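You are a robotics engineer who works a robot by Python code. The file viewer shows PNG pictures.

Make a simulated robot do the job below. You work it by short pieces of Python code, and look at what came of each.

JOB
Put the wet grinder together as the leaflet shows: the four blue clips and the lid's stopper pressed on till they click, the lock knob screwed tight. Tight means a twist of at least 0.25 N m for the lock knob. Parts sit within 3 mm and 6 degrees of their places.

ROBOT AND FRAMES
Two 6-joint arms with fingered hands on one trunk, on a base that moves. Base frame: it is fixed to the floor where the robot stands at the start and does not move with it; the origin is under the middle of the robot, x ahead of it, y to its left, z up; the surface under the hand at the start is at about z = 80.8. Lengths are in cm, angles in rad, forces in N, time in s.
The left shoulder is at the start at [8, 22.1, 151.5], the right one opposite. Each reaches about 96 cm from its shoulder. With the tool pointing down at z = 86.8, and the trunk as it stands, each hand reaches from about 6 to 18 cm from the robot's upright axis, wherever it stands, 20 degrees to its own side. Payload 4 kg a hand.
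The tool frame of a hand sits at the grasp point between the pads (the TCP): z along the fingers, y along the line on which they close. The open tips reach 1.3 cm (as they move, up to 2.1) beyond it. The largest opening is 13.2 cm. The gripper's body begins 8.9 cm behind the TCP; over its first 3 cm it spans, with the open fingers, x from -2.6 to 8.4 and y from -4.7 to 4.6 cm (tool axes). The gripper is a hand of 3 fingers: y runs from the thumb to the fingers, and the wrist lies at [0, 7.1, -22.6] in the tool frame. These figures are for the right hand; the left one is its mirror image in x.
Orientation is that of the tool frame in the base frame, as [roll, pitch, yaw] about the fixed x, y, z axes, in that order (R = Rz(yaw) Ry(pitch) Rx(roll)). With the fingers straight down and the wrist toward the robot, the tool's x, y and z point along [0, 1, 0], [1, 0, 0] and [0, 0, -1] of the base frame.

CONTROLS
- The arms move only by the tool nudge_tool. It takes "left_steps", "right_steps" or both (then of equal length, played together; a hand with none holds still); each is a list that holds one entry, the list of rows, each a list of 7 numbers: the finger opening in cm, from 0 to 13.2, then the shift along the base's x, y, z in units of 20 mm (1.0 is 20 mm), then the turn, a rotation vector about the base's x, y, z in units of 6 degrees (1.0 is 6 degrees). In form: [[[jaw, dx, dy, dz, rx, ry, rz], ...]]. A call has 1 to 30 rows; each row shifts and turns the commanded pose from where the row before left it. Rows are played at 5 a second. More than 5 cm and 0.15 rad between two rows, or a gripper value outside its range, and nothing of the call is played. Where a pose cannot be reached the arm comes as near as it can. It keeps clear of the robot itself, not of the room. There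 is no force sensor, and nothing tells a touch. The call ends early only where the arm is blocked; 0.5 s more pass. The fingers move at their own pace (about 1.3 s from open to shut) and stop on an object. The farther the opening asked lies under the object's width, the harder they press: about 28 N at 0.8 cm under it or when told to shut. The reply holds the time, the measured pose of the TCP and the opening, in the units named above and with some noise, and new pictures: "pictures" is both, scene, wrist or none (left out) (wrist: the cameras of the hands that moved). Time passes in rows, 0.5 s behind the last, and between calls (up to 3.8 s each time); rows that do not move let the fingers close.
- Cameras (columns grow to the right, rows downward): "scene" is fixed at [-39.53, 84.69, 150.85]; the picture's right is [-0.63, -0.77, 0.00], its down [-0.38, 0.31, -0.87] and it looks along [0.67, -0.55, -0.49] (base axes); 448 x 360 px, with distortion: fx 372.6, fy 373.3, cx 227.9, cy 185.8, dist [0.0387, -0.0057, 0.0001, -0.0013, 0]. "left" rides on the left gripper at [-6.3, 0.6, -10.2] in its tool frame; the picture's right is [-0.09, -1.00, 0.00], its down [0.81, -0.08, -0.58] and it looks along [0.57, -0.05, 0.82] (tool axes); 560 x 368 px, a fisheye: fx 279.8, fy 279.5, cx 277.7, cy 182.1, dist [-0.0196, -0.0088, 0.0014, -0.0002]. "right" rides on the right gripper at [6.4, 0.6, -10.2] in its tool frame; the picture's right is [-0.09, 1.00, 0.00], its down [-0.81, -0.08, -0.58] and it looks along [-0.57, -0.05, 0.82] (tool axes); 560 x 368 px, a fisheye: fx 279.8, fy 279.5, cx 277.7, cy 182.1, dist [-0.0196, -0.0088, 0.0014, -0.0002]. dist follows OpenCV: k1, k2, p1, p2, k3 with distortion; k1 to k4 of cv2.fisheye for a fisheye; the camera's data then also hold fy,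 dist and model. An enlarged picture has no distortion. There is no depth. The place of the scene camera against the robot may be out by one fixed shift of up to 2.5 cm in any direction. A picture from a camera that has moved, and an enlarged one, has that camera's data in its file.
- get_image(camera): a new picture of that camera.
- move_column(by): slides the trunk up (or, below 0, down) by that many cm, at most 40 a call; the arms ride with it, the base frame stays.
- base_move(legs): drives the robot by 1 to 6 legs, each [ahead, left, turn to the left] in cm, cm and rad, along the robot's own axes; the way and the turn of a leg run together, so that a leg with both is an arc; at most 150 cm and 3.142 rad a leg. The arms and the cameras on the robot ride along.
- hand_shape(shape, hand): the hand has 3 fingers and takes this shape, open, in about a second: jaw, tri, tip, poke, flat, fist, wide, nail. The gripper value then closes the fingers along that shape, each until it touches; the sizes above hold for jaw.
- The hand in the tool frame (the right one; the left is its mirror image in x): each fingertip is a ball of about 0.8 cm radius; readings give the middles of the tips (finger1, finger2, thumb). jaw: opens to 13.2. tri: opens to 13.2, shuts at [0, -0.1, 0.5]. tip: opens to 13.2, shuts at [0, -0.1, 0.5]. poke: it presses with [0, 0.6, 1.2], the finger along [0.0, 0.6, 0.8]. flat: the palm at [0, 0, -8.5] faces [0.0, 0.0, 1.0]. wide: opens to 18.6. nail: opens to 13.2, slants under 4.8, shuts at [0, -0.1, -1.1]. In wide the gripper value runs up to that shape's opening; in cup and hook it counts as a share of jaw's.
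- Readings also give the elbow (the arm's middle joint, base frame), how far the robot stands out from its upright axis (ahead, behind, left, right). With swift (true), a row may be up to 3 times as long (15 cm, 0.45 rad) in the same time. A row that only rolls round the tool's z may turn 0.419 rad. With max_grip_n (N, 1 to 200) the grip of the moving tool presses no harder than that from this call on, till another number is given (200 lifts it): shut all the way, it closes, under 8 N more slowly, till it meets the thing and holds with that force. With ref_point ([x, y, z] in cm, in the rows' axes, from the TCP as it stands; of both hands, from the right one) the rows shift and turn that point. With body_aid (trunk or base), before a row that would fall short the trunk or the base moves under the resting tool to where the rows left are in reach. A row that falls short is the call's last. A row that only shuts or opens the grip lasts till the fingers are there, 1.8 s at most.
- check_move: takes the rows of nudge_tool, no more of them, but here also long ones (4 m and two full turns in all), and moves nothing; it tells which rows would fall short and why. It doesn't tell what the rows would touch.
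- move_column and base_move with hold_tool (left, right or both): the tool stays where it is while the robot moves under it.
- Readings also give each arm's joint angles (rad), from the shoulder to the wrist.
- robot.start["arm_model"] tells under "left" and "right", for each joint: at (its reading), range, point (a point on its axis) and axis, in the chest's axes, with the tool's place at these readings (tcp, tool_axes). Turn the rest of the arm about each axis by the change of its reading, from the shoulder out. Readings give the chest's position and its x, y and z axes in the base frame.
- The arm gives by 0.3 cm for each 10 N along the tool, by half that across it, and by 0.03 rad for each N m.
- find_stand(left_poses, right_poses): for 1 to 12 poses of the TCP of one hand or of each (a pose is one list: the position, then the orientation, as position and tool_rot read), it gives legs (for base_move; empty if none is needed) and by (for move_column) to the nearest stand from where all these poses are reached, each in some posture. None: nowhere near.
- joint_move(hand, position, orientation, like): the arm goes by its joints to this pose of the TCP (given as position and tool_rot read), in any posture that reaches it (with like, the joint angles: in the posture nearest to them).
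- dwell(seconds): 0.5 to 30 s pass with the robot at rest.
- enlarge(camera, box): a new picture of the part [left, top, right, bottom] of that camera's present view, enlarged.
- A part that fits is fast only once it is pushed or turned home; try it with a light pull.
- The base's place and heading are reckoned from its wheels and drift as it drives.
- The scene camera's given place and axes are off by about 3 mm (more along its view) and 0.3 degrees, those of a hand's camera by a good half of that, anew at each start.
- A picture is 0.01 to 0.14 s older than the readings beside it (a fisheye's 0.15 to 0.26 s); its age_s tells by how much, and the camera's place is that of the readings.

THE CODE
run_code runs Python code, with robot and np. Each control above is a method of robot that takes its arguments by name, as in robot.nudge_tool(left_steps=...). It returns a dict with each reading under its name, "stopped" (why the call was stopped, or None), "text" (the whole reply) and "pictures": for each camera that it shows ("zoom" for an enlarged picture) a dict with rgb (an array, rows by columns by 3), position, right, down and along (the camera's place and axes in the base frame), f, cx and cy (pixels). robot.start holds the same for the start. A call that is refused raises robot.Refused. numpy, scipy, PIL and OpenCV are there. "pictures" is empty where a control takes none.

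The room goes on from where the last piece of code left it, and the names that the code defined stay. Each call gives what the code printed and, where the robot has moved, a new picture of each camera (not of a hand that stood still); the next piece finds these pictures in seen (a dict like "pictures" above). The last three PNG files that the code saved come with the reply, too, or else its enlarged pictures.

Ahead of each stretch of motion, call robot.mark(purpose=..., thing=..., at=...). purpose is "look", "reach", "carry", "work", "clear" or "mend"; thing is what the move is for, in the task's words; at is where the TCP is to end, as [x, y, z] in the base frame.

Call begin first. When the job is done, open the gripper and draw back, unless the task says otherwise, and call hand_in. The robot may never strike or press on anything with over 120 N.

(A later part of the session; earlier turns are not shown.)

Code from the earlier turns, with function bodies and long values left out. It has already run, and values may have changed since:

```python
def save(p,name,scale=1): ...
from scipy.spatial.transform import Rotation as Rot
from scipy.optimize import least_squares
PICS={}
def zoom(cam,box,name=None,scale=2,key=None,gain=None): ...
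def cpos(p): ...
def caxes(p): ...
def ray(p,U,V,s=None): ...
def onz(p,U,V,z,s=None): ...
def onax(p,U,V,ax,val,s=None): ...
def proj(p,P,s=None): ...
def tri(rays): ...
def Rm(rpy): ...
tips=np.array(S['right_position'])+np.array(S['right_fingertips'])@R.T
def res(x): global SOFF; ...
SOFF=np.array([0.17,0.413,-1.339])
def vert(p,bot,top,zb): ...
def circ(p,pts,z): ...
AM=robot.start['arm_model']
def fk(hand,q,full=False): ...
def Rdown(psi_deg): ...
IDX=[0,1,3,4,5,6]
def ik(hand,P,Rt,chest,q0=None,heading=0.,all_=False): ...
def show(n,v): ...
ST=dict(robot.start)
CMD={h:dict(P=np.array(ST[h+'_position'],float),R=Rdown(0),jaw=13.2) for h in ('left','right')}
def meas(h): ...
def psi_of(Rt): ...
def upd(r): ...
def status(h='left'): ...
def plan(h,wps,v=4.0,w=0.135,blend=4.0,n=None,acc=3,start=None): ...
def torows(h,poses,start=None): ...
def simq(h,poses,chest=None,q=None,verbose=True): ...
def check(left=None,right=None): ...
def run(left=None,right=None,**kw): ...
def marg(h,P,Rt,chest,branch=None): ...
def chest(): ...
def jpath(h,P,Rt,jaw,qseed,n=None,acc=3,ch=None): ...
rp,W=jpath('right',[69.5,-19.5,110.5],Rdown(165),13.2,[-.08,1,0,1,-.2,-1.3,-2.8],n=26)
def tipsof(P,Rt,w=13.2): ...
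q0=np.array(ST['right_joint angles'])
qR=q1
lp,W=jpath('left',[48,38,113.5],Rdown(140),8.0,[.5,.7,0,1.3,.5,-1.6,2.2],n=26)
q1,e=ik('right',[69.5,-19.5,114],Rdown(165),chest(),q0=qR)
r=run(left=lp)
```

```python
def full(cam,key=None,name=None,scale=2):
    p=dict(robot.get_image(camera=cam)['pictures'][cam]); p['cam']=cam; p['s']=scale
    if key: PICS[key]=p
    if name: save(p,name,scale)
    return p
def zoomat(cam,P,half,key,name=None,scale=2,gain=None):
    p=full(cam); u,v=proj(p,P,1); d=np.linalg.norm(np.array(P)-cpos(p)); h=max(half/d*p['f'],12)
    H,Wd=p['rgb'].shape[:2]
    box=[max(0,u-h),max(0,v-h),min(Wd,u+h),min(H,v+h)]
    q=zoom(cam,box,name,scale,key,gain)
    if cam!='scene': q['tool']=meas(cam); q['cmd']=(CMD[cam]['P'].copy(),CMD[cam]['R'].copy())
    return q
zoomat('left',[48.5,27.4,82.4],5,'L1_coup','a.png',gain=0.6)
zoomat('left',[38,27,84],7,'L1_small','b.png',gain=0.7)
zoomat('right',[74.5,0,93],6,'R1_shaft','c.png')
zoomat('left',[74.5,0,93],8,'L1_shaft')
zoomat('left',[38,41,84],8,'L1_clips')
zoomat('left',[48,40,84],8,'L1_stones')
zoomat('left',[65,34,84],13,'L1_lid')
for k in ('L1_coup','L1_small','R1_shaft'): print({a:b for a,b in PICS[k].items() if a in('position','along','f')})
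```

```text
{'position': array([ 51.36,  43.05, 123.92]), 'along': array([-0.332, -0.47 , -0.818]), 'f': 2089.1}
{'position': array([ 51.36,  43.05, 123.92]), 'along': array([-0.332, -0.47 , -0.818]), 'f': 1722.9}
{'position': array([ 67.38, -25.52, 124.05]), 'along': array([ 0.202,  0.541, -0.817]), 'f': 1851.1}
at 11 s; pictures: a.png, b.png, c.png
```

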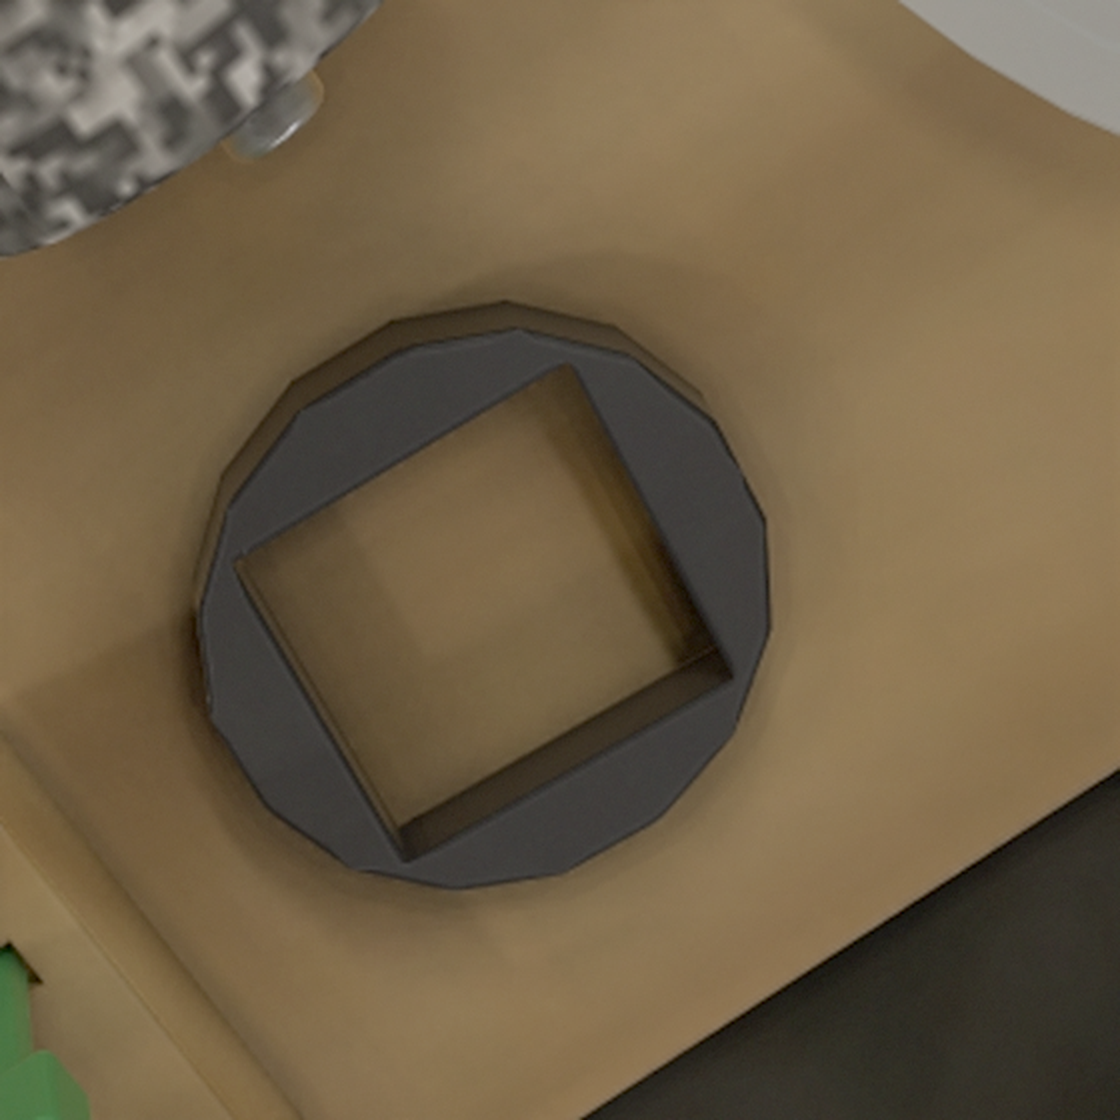

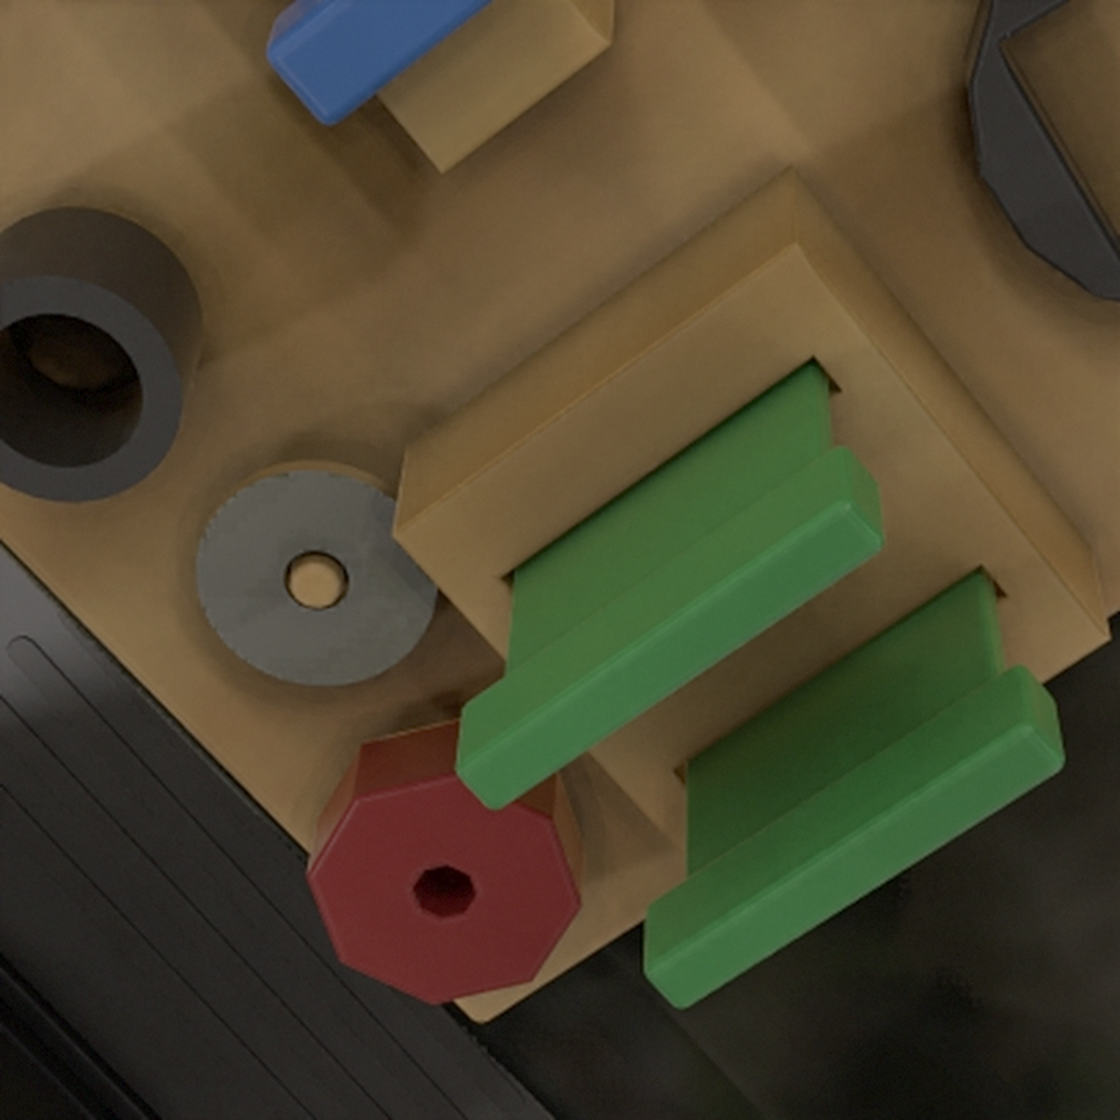

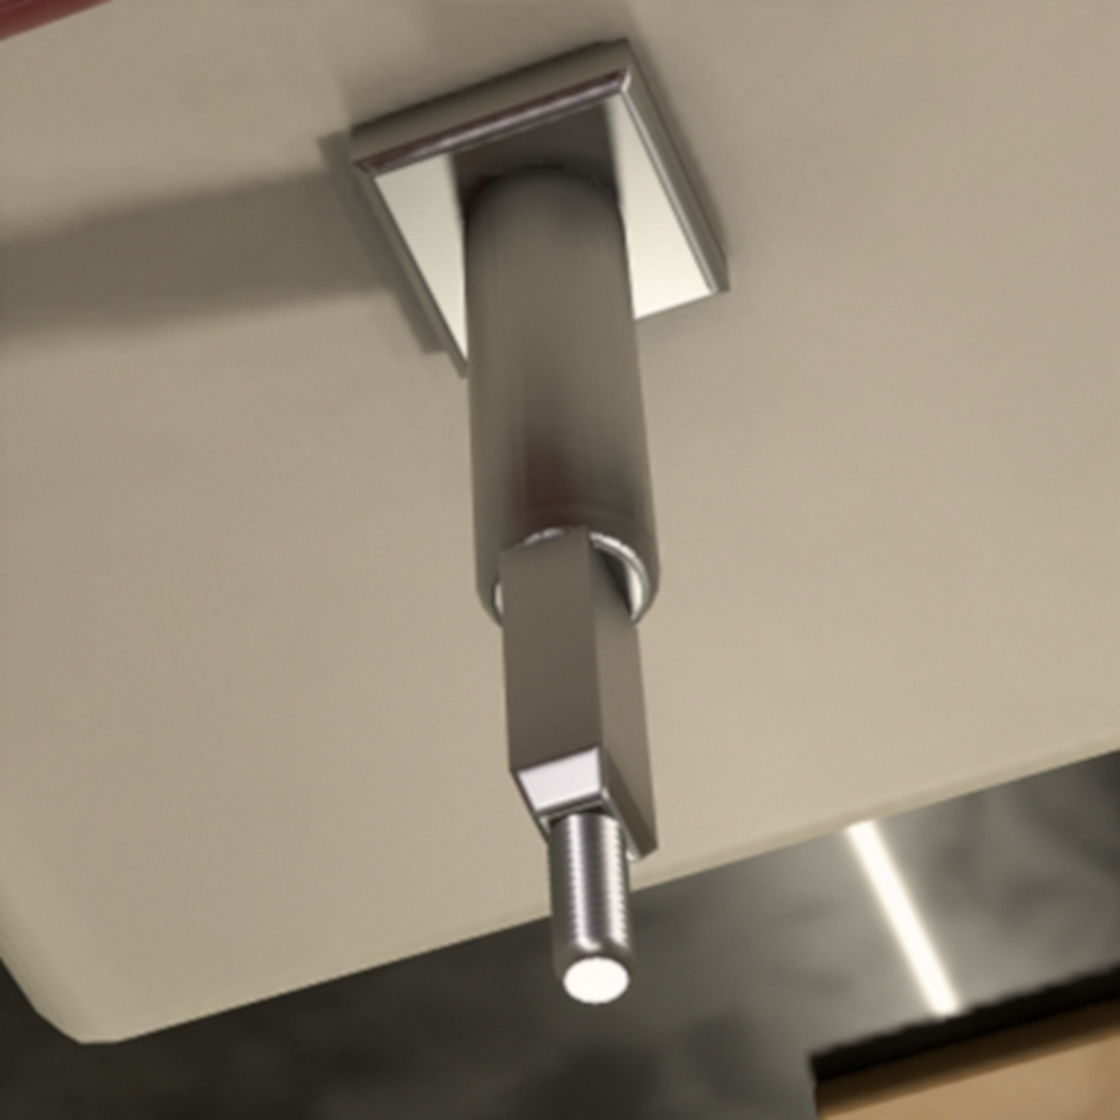

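```python
def view(key,name,gain=None):
    p=PICS[key]; q=dict(p)
    if gain: q['rgb']=(255*(p['rgb']/255.)**gain).astype(np.uint8)
    save(q,name,p['s'])
view('L1_shaft','a.png'); view('L1_clips','b.png',.8); view('L1_stones','c.png',.8)
print(tri([ray(PICS['r_shaft0'],762,368),ray(PICS['R1_shaft'],596,980)]))
print(tri([ray(PICS['r_shaft0'],762,368),ray(PICS['R1_shaft'],596,980),ray(PICS['s_shaft'],513,135)]))
print('sq top -x-y',tri([ray(PICS['r_shaft0'],338,541),ray(PICS['R1_shaft'],622,90)]))
print('sq top +x-y',tri([ray(PICS['r_shaft0'],590,502),ray(PICS['R1_shaft'],374,178)]))
print('sq top -x+y',tri([ray(PICS['r_shaft0'],331,238),ray(PICS['R1_shaft'],716,291)]))
for a,b in zip([(249,291),(380,244),(462,309),(331,360)],[(570,364),(734,678),(407,863),(234,564)]):
    print(tri([ray(PICS['s_small'],*a),ray(PICS['L1_coup'],*b)]))
```

```text
(array([74.572,  0.176, 99.286]), [0.183, 0.183])
(array([74.456, -0.019, 99.668]), [0.277, 0.23, 0.149])
sq top -x-y (array([73.034, -1.516, 86.932]), [0.215, 0.215])
sq top +x-y (array([76.276, -1.38 , 87.026]), [0.245, 0.245])
sq top -x+y (array([72.876,  1.689, 87.01 ]), [0.244, 0.244])
(array([49.921, 29.345, 82.898]), [0.038, 0.038])
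(array([49.737, 25.638, 82.855]), [0.043, 0.043])
(array([46.017, 25.855, 82.922]), [0.055, 0.055])
(array([46.206, 29.53 , 82.889]), [0.038, 0.038])
at 11 s; pictures: a.png, b.png, c.png
```

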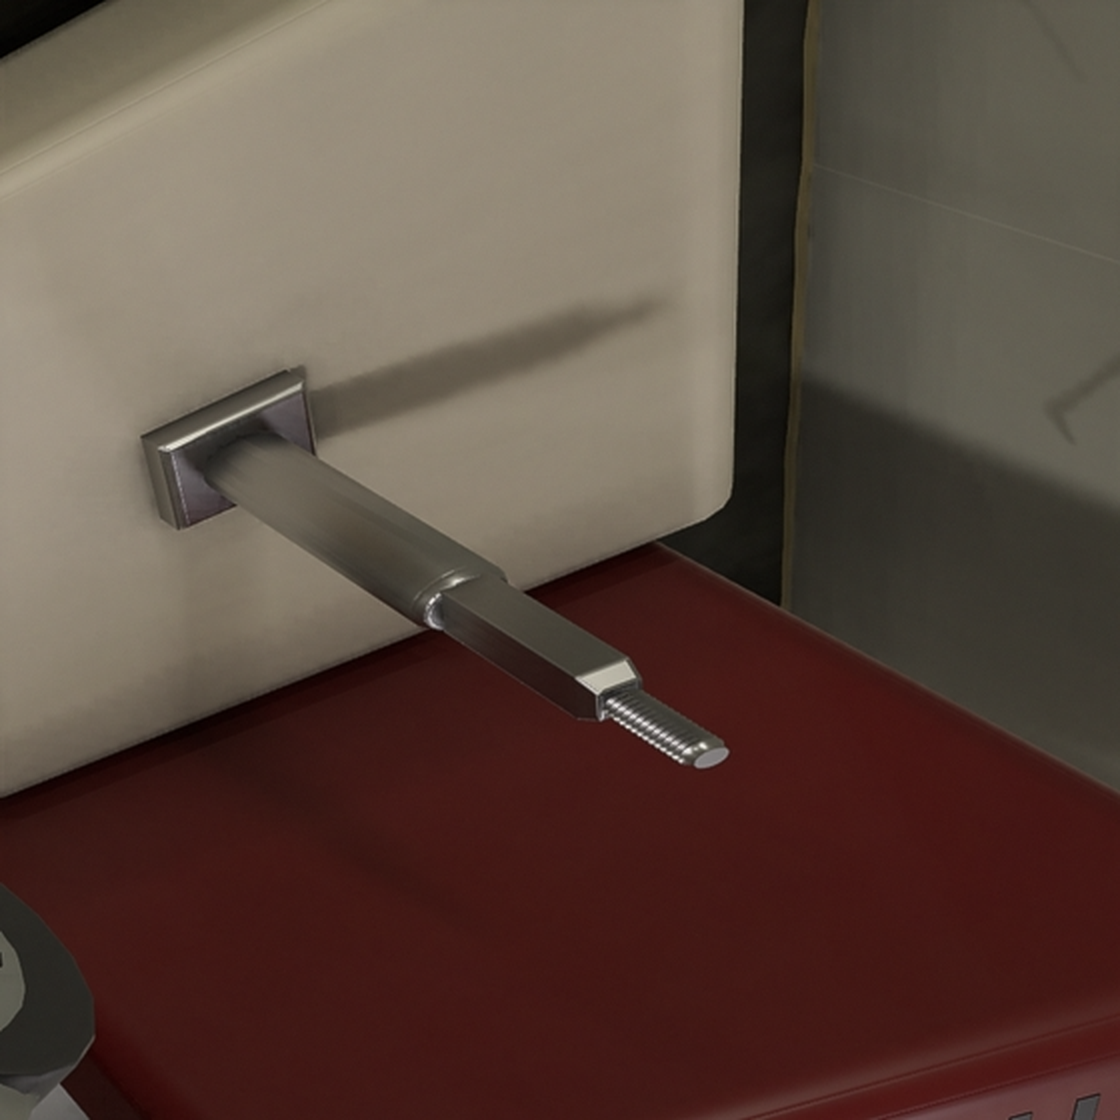

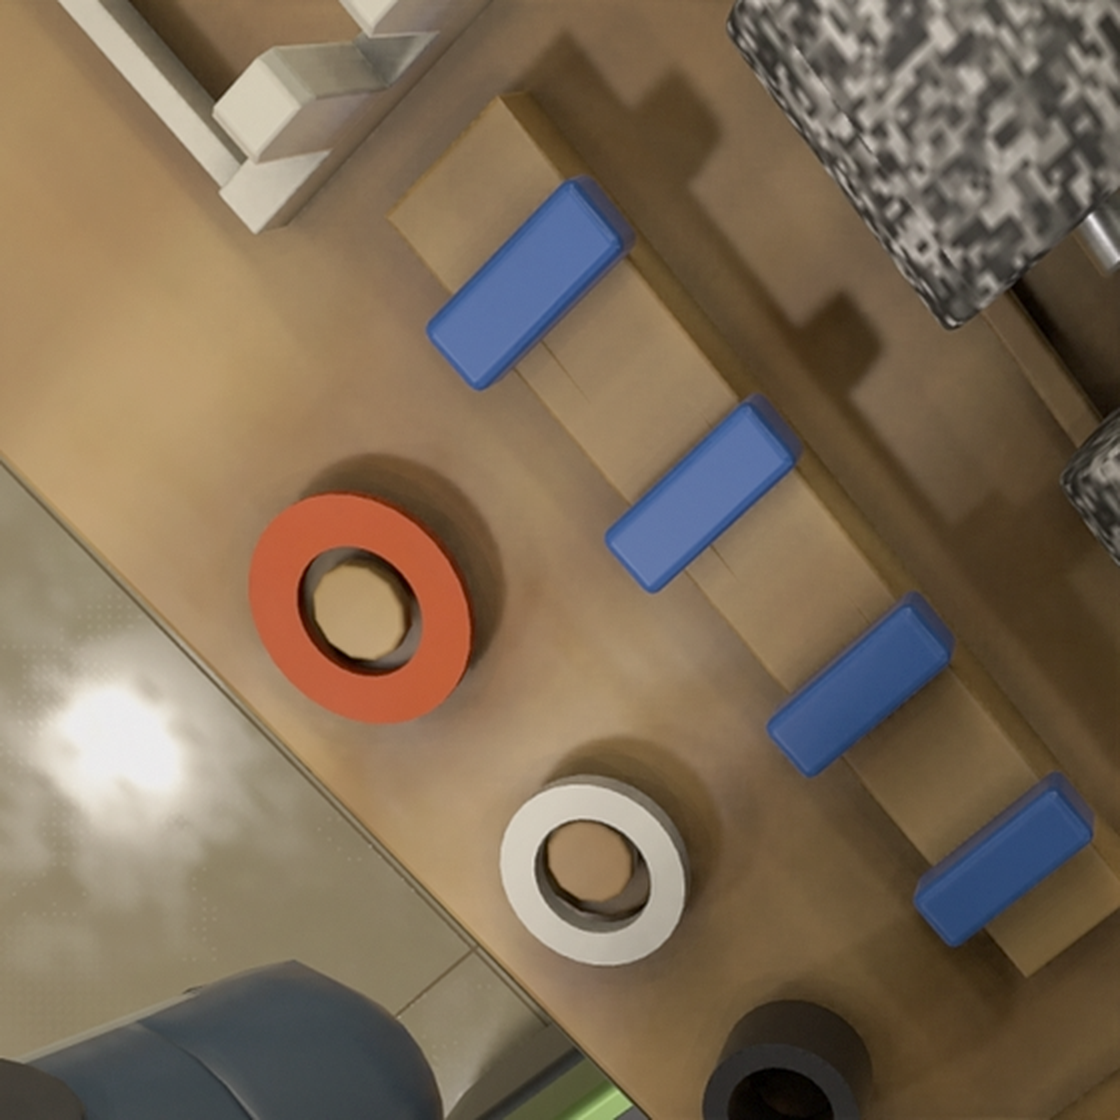

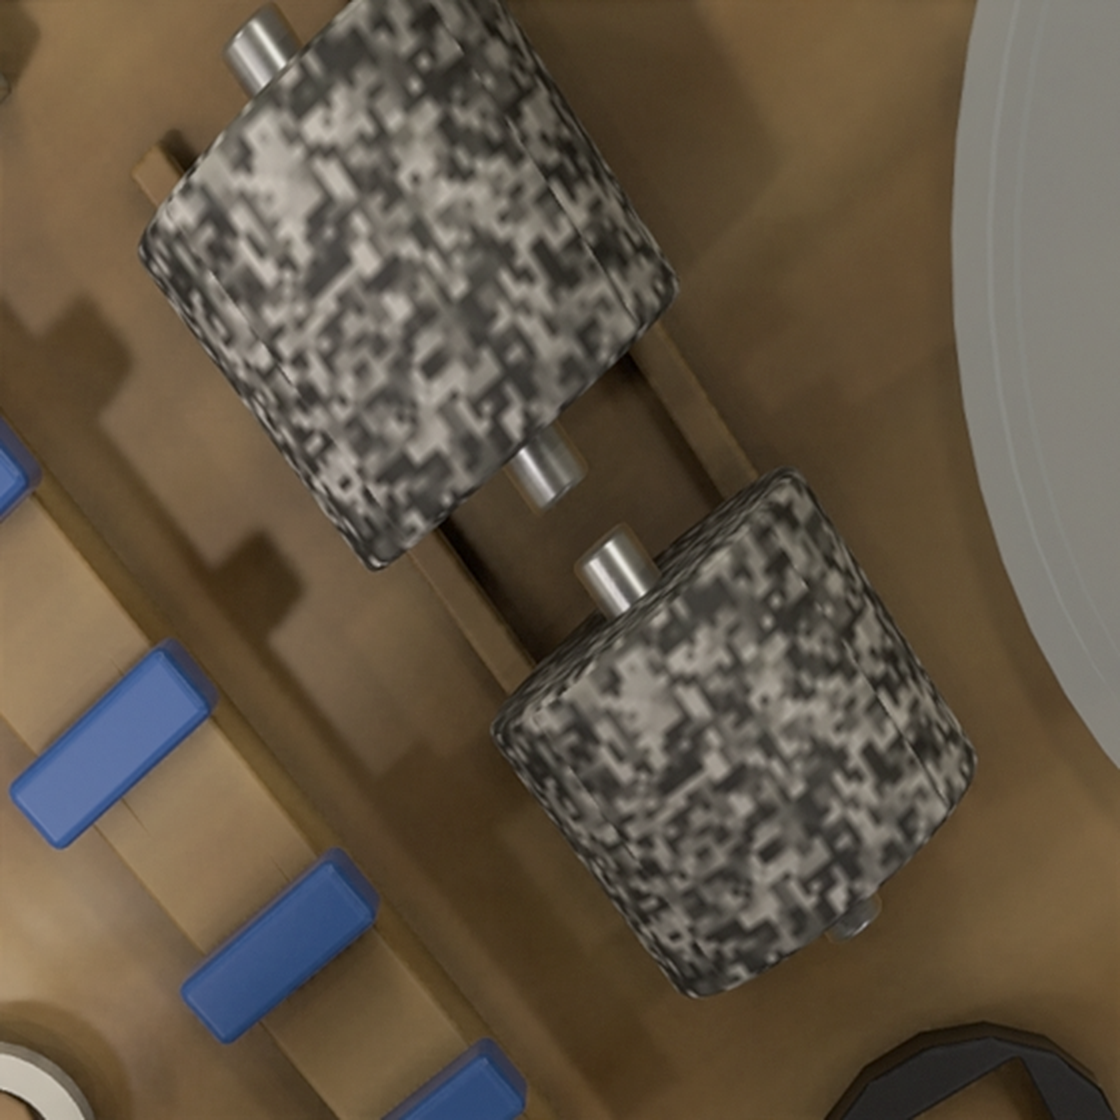

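```python
zoomat('scene',[48,38,113],9,'s_tipsL1',None,2.5); PICS['s_tipsL1']['tips']=meas('left')[0]+np.array(ST['left_fingertips'])@meas('left')[1].T
robot.mark(purpose='reach',thing='black coupler',at=[48,38,102])
r=upd(robot.move_column(by=-11.5,hold_tool='right')); print(r['text'])
CMD['left']['P']=CMD['left']['P']+[0,0,-11.5]; status('left'); status('right')
zoomat('left',[48,27.6,82.6],4.5,'L2_coup','a.png',gain=0.6)
zoomat('left',[38,27,84],7,'L2_small','b.png',gain=0.7)
zoomat('right',[74.5,0,93],6,'R2_shaft')
zoomat('left',[74.5,0,93],8,'L2_shaft','c.png')
zoomat('left',[38,41,84],8,'L2_clips')
zoomat('left',[48,40,84],8,'L2_stones');
```

```text
clock: 13.2
left_position: [47.76, 37.89, 102.27]
left_tool_rot: [3.138, 0.001, -2.272]
left_gripper_width: 8.09
left_shape: jaw
left_fingertips: [[-1.15, 4.75, 0.63], [1.21, 4.82, 0.6], [-0.04, -4.84, 0.46]]
left_joint angles: [0.536, 0.225, 0.0, 2.098, 0.71, -1.95, 2.302]
left_elbow: [18.7, 28.23, 104.11]
right_position: [69.42, -19.56, 114.0]
right_tool_rot: [-3.138, 0.002, -1.833]
right_gripper_width: 13.19
right_shape: jaw
right_fingertips: [[1.15, 7.4, 0.49], [-1.22, 7.33, 0.47], [0.04, -7.53, 0.43]]
right_joint angles: [-0.079, 0.735, 0.0, 1.642, -0.216, -1.7, -2.902]
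right_elbow: [36.06, -19.82, 114.77]
trunk travel left (down, up): [-65.2, 18.8]
robot x, y, heading: [-0.09, -0.07, 0.001]
stands out: [78.0, 29.0, 48.3, 29.7]
chest position: [0.38, 0.13, 139.99]
chest axes: [[1.0, 0.0, -0.003], [0.0, 1.0, -0.0007], [0.003, 0.0007, 1.0]]
left P [ 47.76  37.89 102.27] err [-0.24 -0.11  0.27] psi 139.8 roterr(deg) [ 0.18  0.12 -0.18] w 8.09 q [ 0.536  0.225  2.098  0.71  -1.95   2.302] t 13.2 stopped None
right P [ 69.42 -19.56 114.  ] err [-0.08 -0.06  0.  ] psi 165.0 roterr(deg) [ 0.06 -0.23 -0.02] w 13.19 q [-0.079  0.735  1.642 -0.216 -1.7   -2.902] t 13.2 stopped None
at 13 s; pictures: scene, left, a.png, b.png, c.png
```

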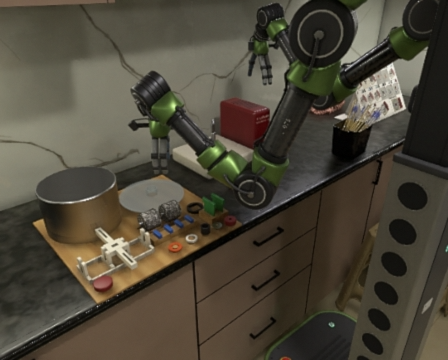

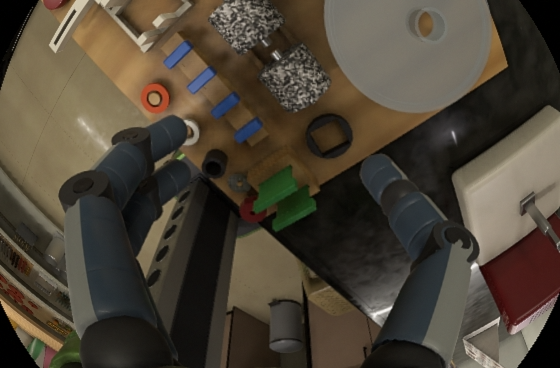

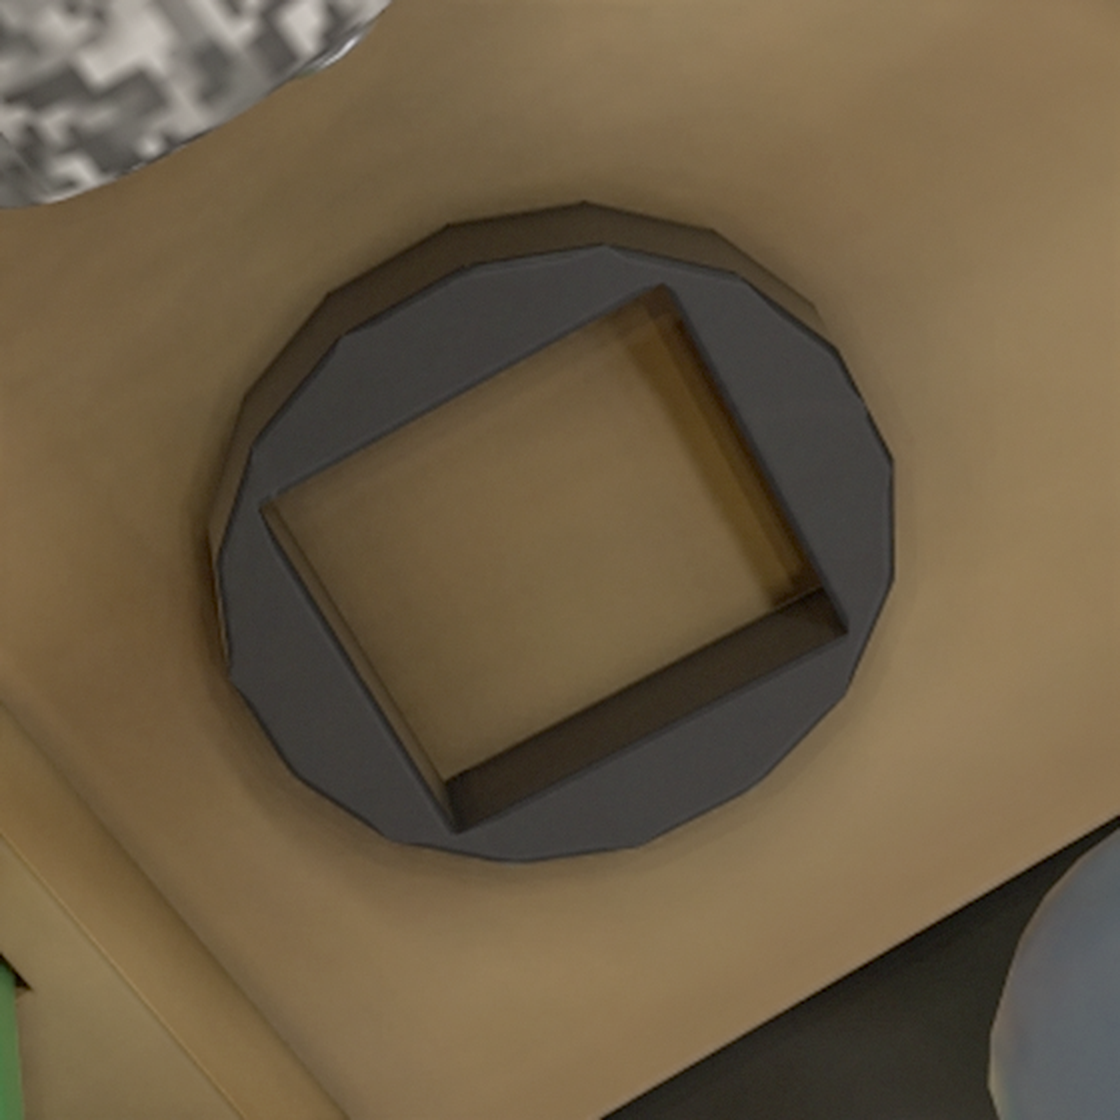

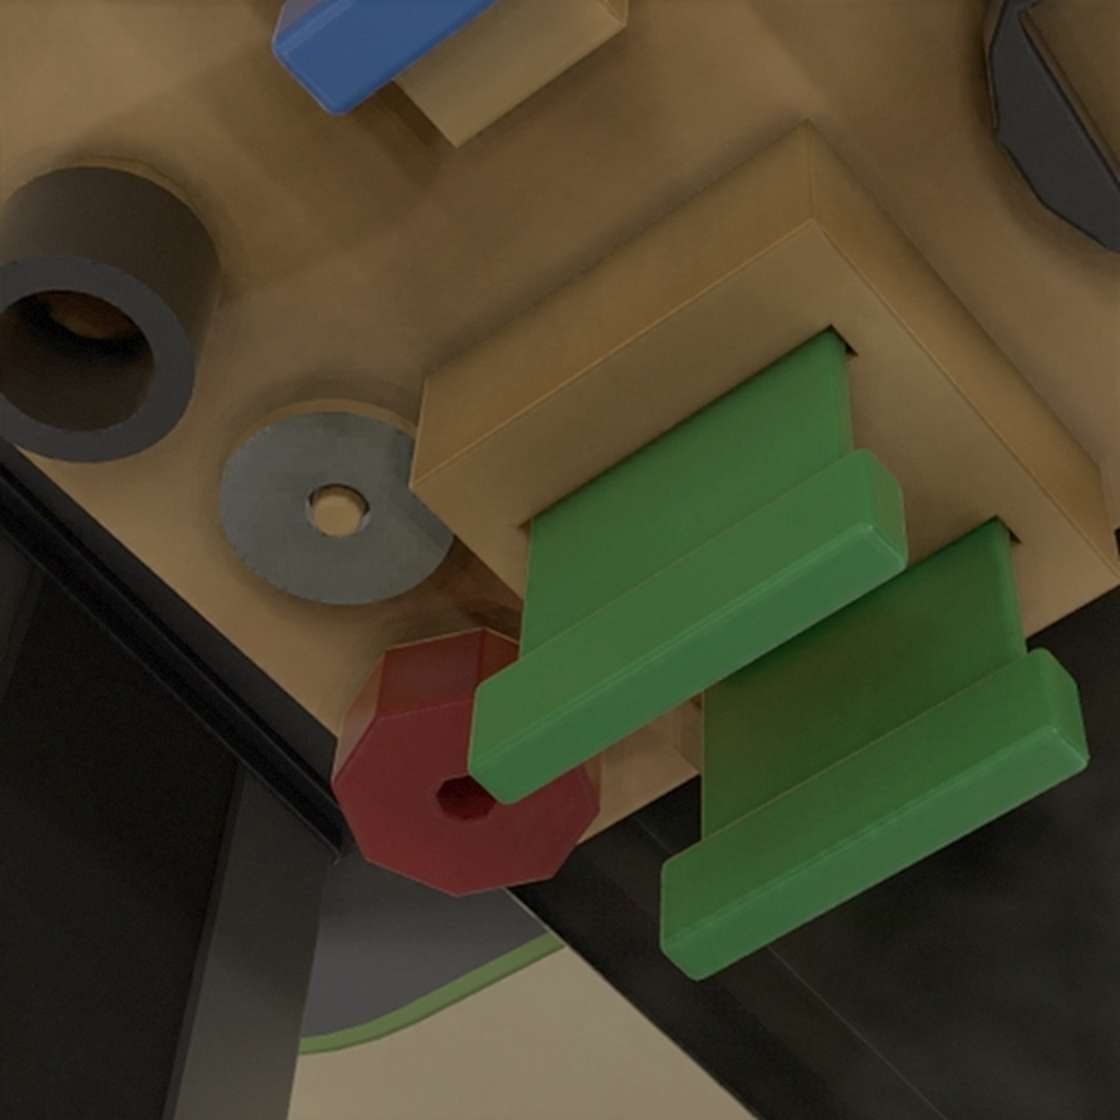

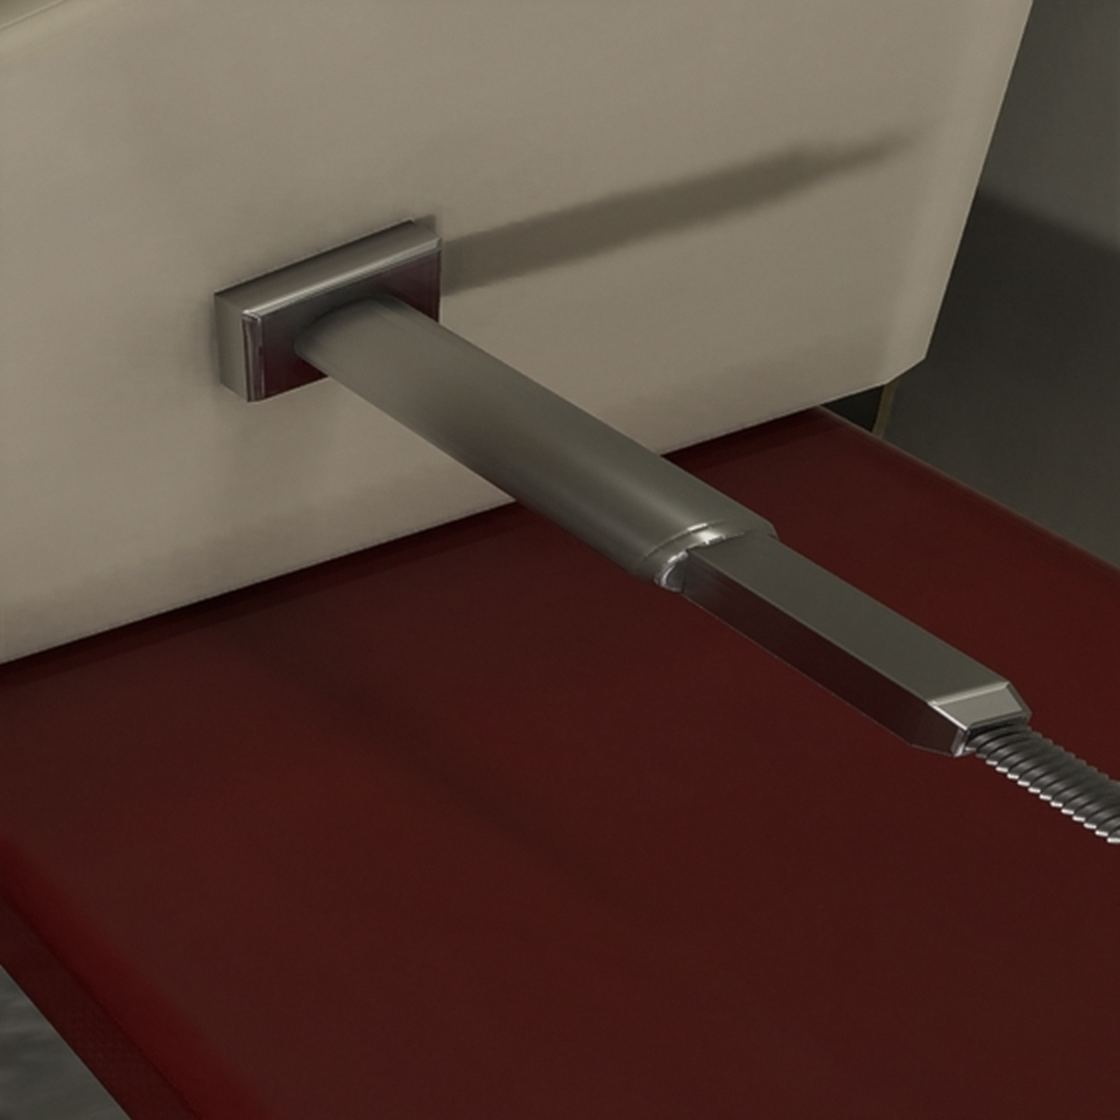

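```python
view('s_tipsL1','a.png'); print(PICS['s_tipsL1']['tips'],proj(PICS['s_tipsL1'],PICS['s_tipsL1']['tips']))
view('L2_clips','b.png',.8); view('R2_shaft','c.png')
```

```text
[[ 45.011  41.905 113.018]
 [ 43.435  40.147 113.046]
 [ 51.623  34.87  113.153]] [[456.15  539.597]
 [580.437 540.298]
 [600.001 359.812]]
at 13 s; pictures: a.png, b.png, c.png
```

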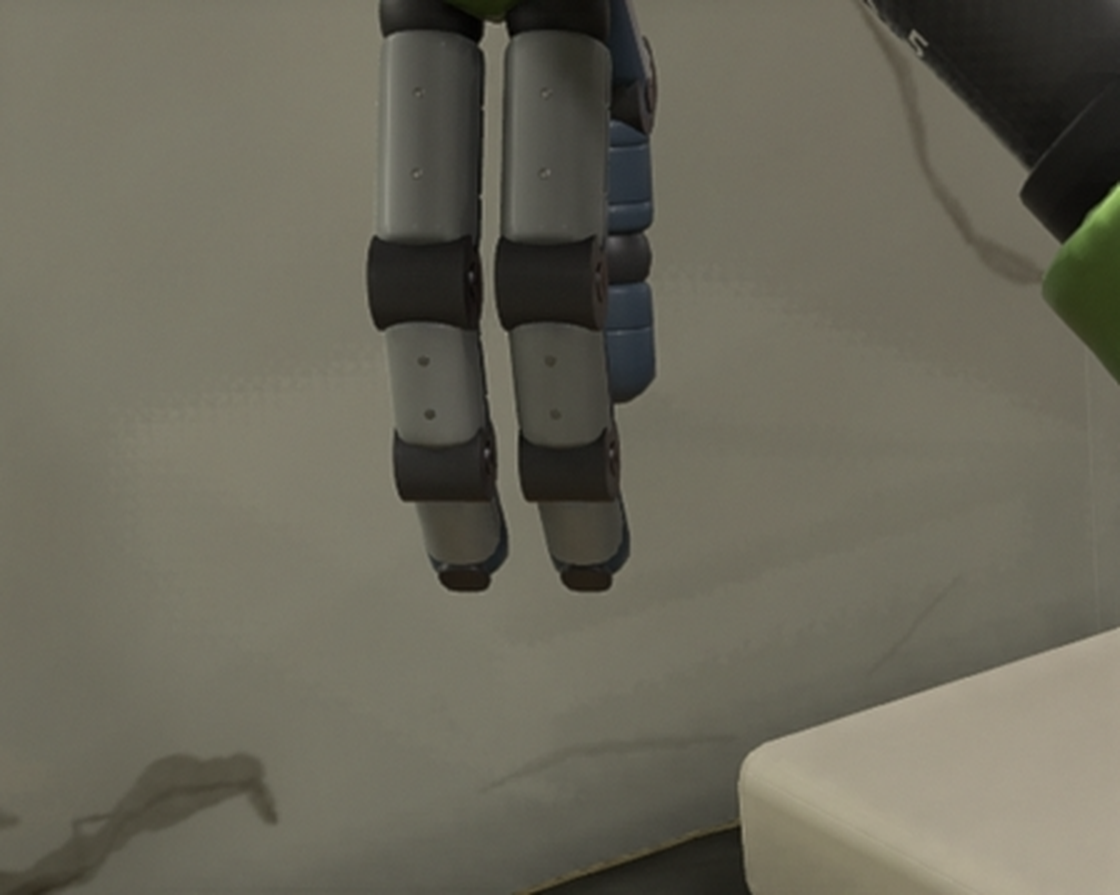

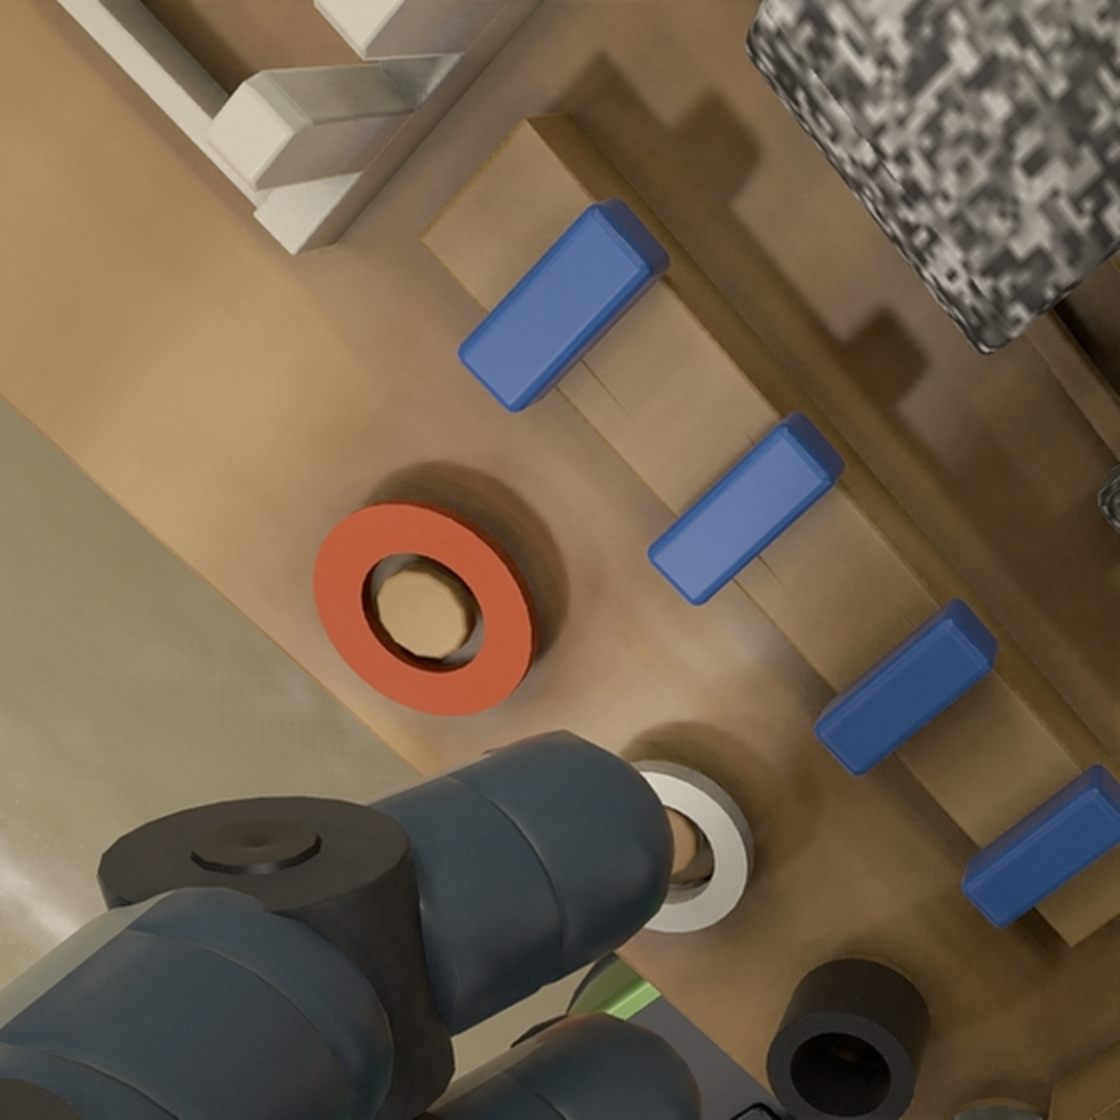

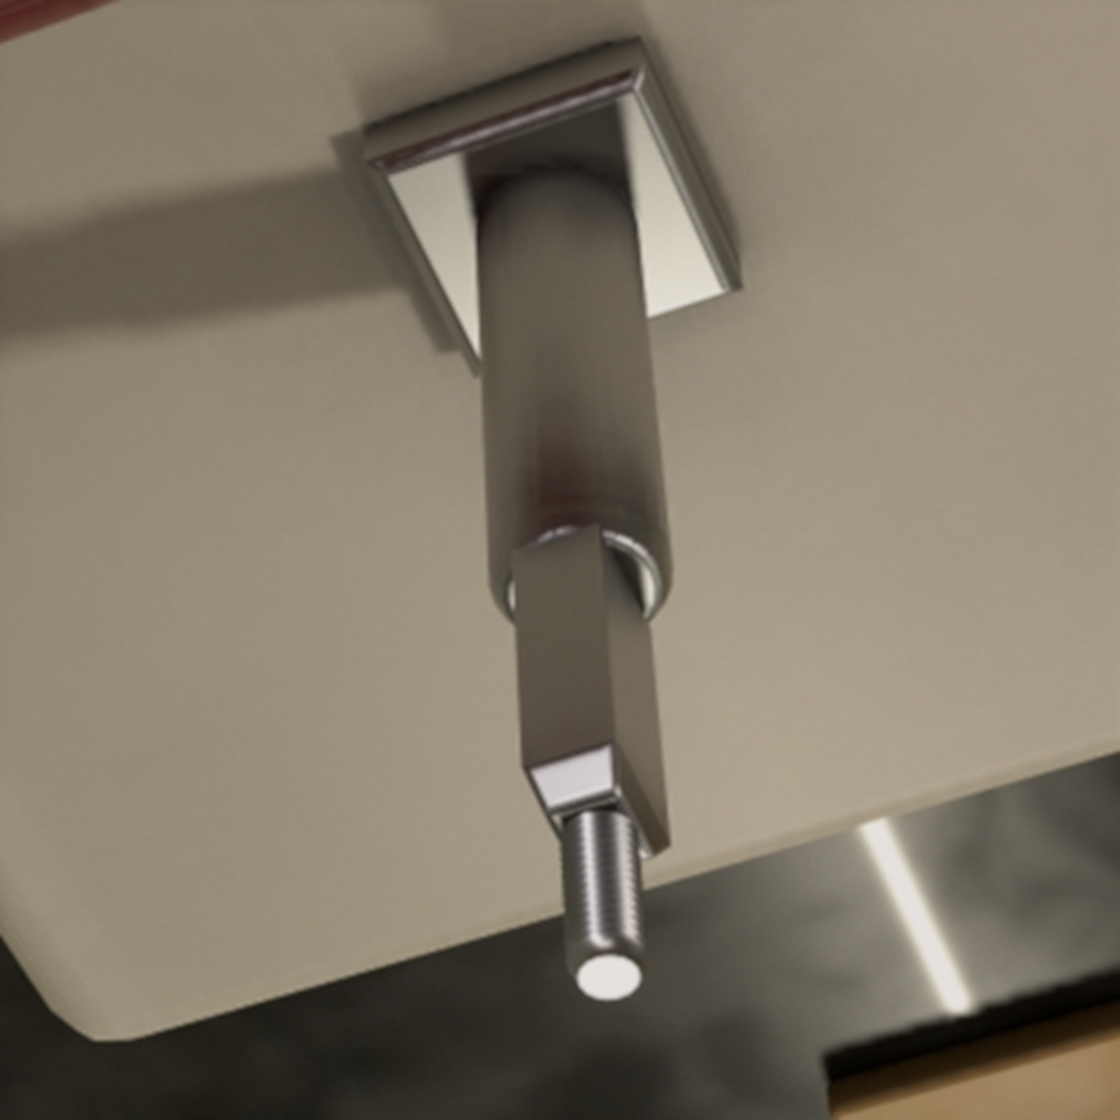

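```python
SOFF0=SOFF.copy()
OBS=[]   # (pic key, landmark, U, V, sigma px)
FIX={}   # landmark -> (P, sigma)
def ob(key,sig=1.5,**kw):
    for n,uv in kw.items(): OBS.append((key,n,uv[0],uv[1],sig))
ob('s_shaft',3,tip=(513,135),sq_mp=(515,733),sq_mm=(630,691),sq_pp=(419,686))
ob('r_shaft0',3,tip=(762,368),sq_mp=(331,238),sq_mm=(338,541),sq_pm=(590,502),sq_pp=(596,193))
ob('R1_shaft',2,tip=(596,980),sq_mp=(716,291),sq_mm=(622,90),sq_pm=(374,178),key_mm=(599,746),key_pm=(511,770),key_mp=(657,848))
ob('R2_shaft',2,tip=(609,977),sq_mp=(729,289),sq_mm=(635,88),sq_pm=(387,176),key_mm=(612,744),key_pm=(524,768),key_mp=(670,846))
ob('L1_shaft',2,tip=(712,757),sq_mp=(173,455),sq_mm=(184,527),sq_pp=(303,393),key_mp=(576,677),key_pp=(627,657))
ob('L2_shaft',3,sq_mp=(259,319),sq_mm=(264,397),sq_pp=(438,250),key_mp=(928,702),key_pp=(1008,681),key_mm=(913,745))
ob('s_small',2,c_pp=(249,291),c_pm=(380,244),c_mm=(462,309),c_mp=(331,360),wb_mp=(586,470),wb_pp=(408,357),wb_mm=(812,357),bd_mm=(999,537),knob=(839,466),wpin=(654,549),cb_mm=(382,486))
ob('L1_coup',2,c_pp=(570,364),c_pm=(734,678),c_mm=(407,863),c_mp=(234,564))
ob('L2_coup',2,c_pp=(665,285),c_pm=(848,630),c_mm=(457,833),c_mp=(259,508))
ob('L1_small',2,wb_mp=(395,537),wb_pp=(796,243),wb_pm=(1110,640),bd_mm=(483,1022),knob=(445,891),wpin=(316,581),cb_mm=(443,172))
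ob('L2_small',2,wb_mp=(412,486),wb_pp=(814,219),wpin=(338,514),cb_mm=(455,146),knob=(468,799))
ob('s_clips',2,cb_mp=(302,685),cb_mm=(904,394),opin=(597,760),whpin=(814,648))
ob('L1_clips',2,cb_mp=(387,217),cb_mm=(1028,976),cb_pp=(502,95),opin=(358,608),whpin=(589,861),fr_mm=(256,233))
ob('L2_clips',2,cb_mp=(421,240),cb_mm=(1072,947),cb_pp=(527,119),opin=(421,614),fr_mm=(294,254))
ob('s_frame',2,fr_mm=(1007,315),cb_mp=(1003,236))
ob('s_tips',4,rt0=(318,657),rt1=(389,640),rt2=(750,781))
ob('s_tipsL1',4,lt0=(467,536),lt1=(589,537),lt2=(611,359))
for i in range(3): FIX['rt%d'%i]=(tips[i],0.1); FIX['lt%d'%i]=(PICS['s_tipsL1']['tips'][i],0.1)
CAL={c:np.zeros(6) for c in ('scene','left','right')}; STOP={}; LM={}
def stopid(p): return (p['cam'],)+tuple(np.round(p['position'],2)) if p['cam']!='scene' else None
def campose(p,cal=None,stop=None):
    A=np.array([p['right'],p['down'],p['along']],float); U_,_,Vt=np.linalg.svd(A); A=U_@Vt
    cal=CAL[p['cam']] if cal is None else cal
    if stop is None: stop=STOP.get(stopid(p),np.zeros(6))
    o=np.array(p['position'],float)+A.T@cal[:3]+stop[:3]
    A2=(Rot.from_rotvec(stop[3:]).as_matrix()@A.T@Rot.from_rotvec(cal[3:]).as_matrix()).T
    return o,A2
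def cpos(p): return campose(p)[0]
def caxes(p): return campose(p)[1]
def normpt(p,U,V):
    s=p['s']; return np.array([((U+.5)/s-.5-p['cx'])/p['f'],((V+.5)/s-.5-p['cy'])/p['f']])
EXTRA=[]
def ba(verbose=True,sp=0.06,sr=0.0015):
    names=sorted({o[1] for o in OBS}); names=[n for n in names if n in FIX or len({stopid(PICS[o[0]]) for o in OBS if o[1]==n})>1]
    obs=[o for o in OBS if o[1] in names]
    stops=sorted({stopid(PICS[o[0]]) for o in obs}-{None})
    for n in names:
        if n not in LM: LM[n]=FIX[n][0] if n in FIX else tri([ray(PICS[o[0]],o[2],o[3]) for o in obs if o[1]==n])[0]
    cams=['scene','left','right']; keys=sorted({o[0] for o in obs})
    x0=np.r_[np.concatenate([CAL[c] for c in cams]),np.concatenate([STOP.get(s,np.zeros(6)) for s in stops]),np.concatenate([LM[n] for n in names])]
    ns=len(stops); ni={n:i for i,n in enumerate(names)}
    byk={k:(np.array([ni[o[1]] for o in obs if o[0]==k]),np.array([normpt(PICS[k],o[2],o[3]) for o in obs if o[0]==k]),np.array([o[4] for o in obs if o[0]==k])) for k in keys}
    def f(x,det=False):
        cal={c:x[6*i:6*i+6] for i,c in enumerate(cams)}; st={s:x[18+6*i:24+6*i] for i,s in enumerate(stops)}; L=x[18+6*ns:].reshape(-1,3)
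        r=[];D=[]
        for k in keys:
            p=PICS[k]; o,A=campose(p,cal[p['cam']],st.get(stopid(p),np.zeros(6))); idx,uv,sg=byk[k]
            c=(L[idx]-o)@A.T; e=(c[:,:2]/c[:,2:]-uv)*p['f']*p['s']; r.append((e/sg[:,None]).ravel())
            if det: D+=[(k,names[i],ee.round(1)) for i,ee,s_ in zip(idx,e,sg) if np.abs(ee).max()>2*s_]
        r.append(cal['scene']/[1.5,1.5,1.5,.005,.005,.005])
        for c in cams[1:]: r.append(cal[c]/[.17,.17,.25,.003,.003,.003])
        for s in stops: r.append(st[s]/[sp,sp,sp,sr,sr,sr])
        for n in names:
            if n in FIX: r.append((L[ni[n]]-FIX[n][0])/FIX[n][1])
        for fn in EXTRA: r.append(np.atleast_1d(fn({n:L[ni[n]] for n in names},cal)))
        return D if det else np.concatenate(r)
    s=least_squares(f,x0,loss='soft_l1',f_scale=2,x_scale='jac'); x=s.x
    for i,c in enumerate(cams): CAL[c]=x[6*i:6*i+6]
    for i,s_ in enumerate(stops): STOP[s_]=x[18+6*i:24+6*i]
    for n in names: LM[n]=x[18+6*ns:].reshape(-1,3)[ni[n]]
    cov=np.linalg.inv(s.jac.T@s.jac); sd=np.sqrt(np.diag(cov))
    if verbose:
        print('cost',round(s.cost,1),'n',len(s.fun)-len(x),'outliers',f(x,True))
        for i,c in enumerate(cams): print(c,CAL[c][:3],np.degrees(CAL[c][3:]),'sd',sd[6*i:6*i+3],np.degrees(sd[6*i+3:6*i+6]))
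        for s_ in stops: print(s_[0],np.array(s_[1:]),STOP[s_][:3],np.degrees(STOP[s_][3:]))
    return {n:sd[18+6*ns:].reshape(-1,3)[ni[n]] for n in names}
CAL['scene'][:3]=np.array([PICS['s_tips']['right'],PICS['s_tips']['down'],PICS['s_tips']['along']])@SOFF0
sd=ba()
for n in LM: print(n,LM[n],sd[n].round(2))
```

```text
cost 22.5 n 102 outliers []
scene [-0.408  1.451 -0.345] [ 0.003 -0.041  0.064] sd [0.327 0.237 0.499] [0.107 0.133 0.145]
left [ 0.021 -0.128 -0.084] [ 0.13   0.126 -0.128] sd [0.139 0.117 0.109] [0.133 0.111 0.125]
right [-0.071  0.248  0.002] [ 0.025 -0.209 -0.071] sd [0.07  0.087 0.139] [0.121 0.129 0.152]
left [ 51.36  43.05 123.92] [ 0.08  -0.005 -0.108] [ 0.063 -0.081  0.065]
left [ 51.5   43.11 112.38] [-0.063  0.016  0.097] [-0.039  0.052 -0.02 ]
right [ 67.27 -25.54 124.16] [ 0.023  0.003 -0.01 ] [ 0.011 -0.042 -0.021]
right [ 67.38 -25.52 124.05] [-0.03  -0.009  0.02 ] [-0.024  0.03   0.017]
right [ 68.86   0.66 118.23] [-0.016 -0.028  0.005] [ 0.001  0.032 -0.007]
bd_mm [32.213 20.958 81.264] [0.14 0.11 0.16]
c_mm [46.346 25.858 82.417] [0.11 0.11 0.14]
c_mp [46.522 29.581 82.413] [0.11 0.11 0.15]
c_pm [50.104 25.661 82.347] [0.1  0.11 0.14]
c_pp [50.269 29.409 82.432] [0.11 0.11 0.14]
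cb_mm [40.272 32.419 83.42 ] [0.13 0.11 0.14]
cb_mp [39.478 48.019 83.452] [0.15 0.14 0.16]
cb_pp [42.099 48.155 83.472] [0.19 0.15 0.49]
fr_mm [37.417 49.137 82.884] [0.16 0.14 0.16]
key_mm [74.096 -0.814 97.377] [0.06 0.08 0.1 ]
key_mp [73.994  0.731 97.369] [0.06 0.08 0.09]
key_pm [75.447  0.578 95.864] [ 4.06 13.19 14.44]
key_pp [74.906  0.885 97.412] [0.14 0.22 0.14]
knob [34.132 24.194 83.584] [0.14 0.11 0.15]
lt0 [ 45.015  41.911 113.02 ] [0.09 0.08 0.08]
lt1 [ 43.445  40.167 113.044] [0.09 0.08 0.08]
lt2 [ 51.61   34.856 113.14 ] [0.09 0.08 0.08]
opin [34.445 44.218 82.738] [0.16 0.13 0.16]
rt0 [ 75.502  -4.602 107.561] [0.09 0.09 0.08]
rt1 [ 75.464  -6.93  107.584] [0.09 0.09 0.08]
rt2 [ 60.56   -5.732 107.715] [0.09 0.09 0.08]
sq_mm [72.978 -1.698 87.417] [0.06 0.06 0.11]
sq_mp [72.816  1.48  87.48 ] [0.07 0.07 0.11]
sq_pm [76.181 -1.563 87.477] [0.07 0.07 0.12]
sq_pp [76.055  1.607 87.418] [0.08 0.07 0.12]
tip [74.507 -0.038 99.667] [0.06 0.07 0.09]
wb_mp [37.056 29.092 84.065] [0.13 0.11 0.15]
wb_pp [43.426 29.43  84.023] [0.12 0.11 0.14]
whpin [34.704 38.682 82.741] [0.15 0.12 0.16]
wpin [35.261 28.638 82.676] [0.14 0.11 0.15]
at 13 s; pictures: none, as the robot has not moved
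```

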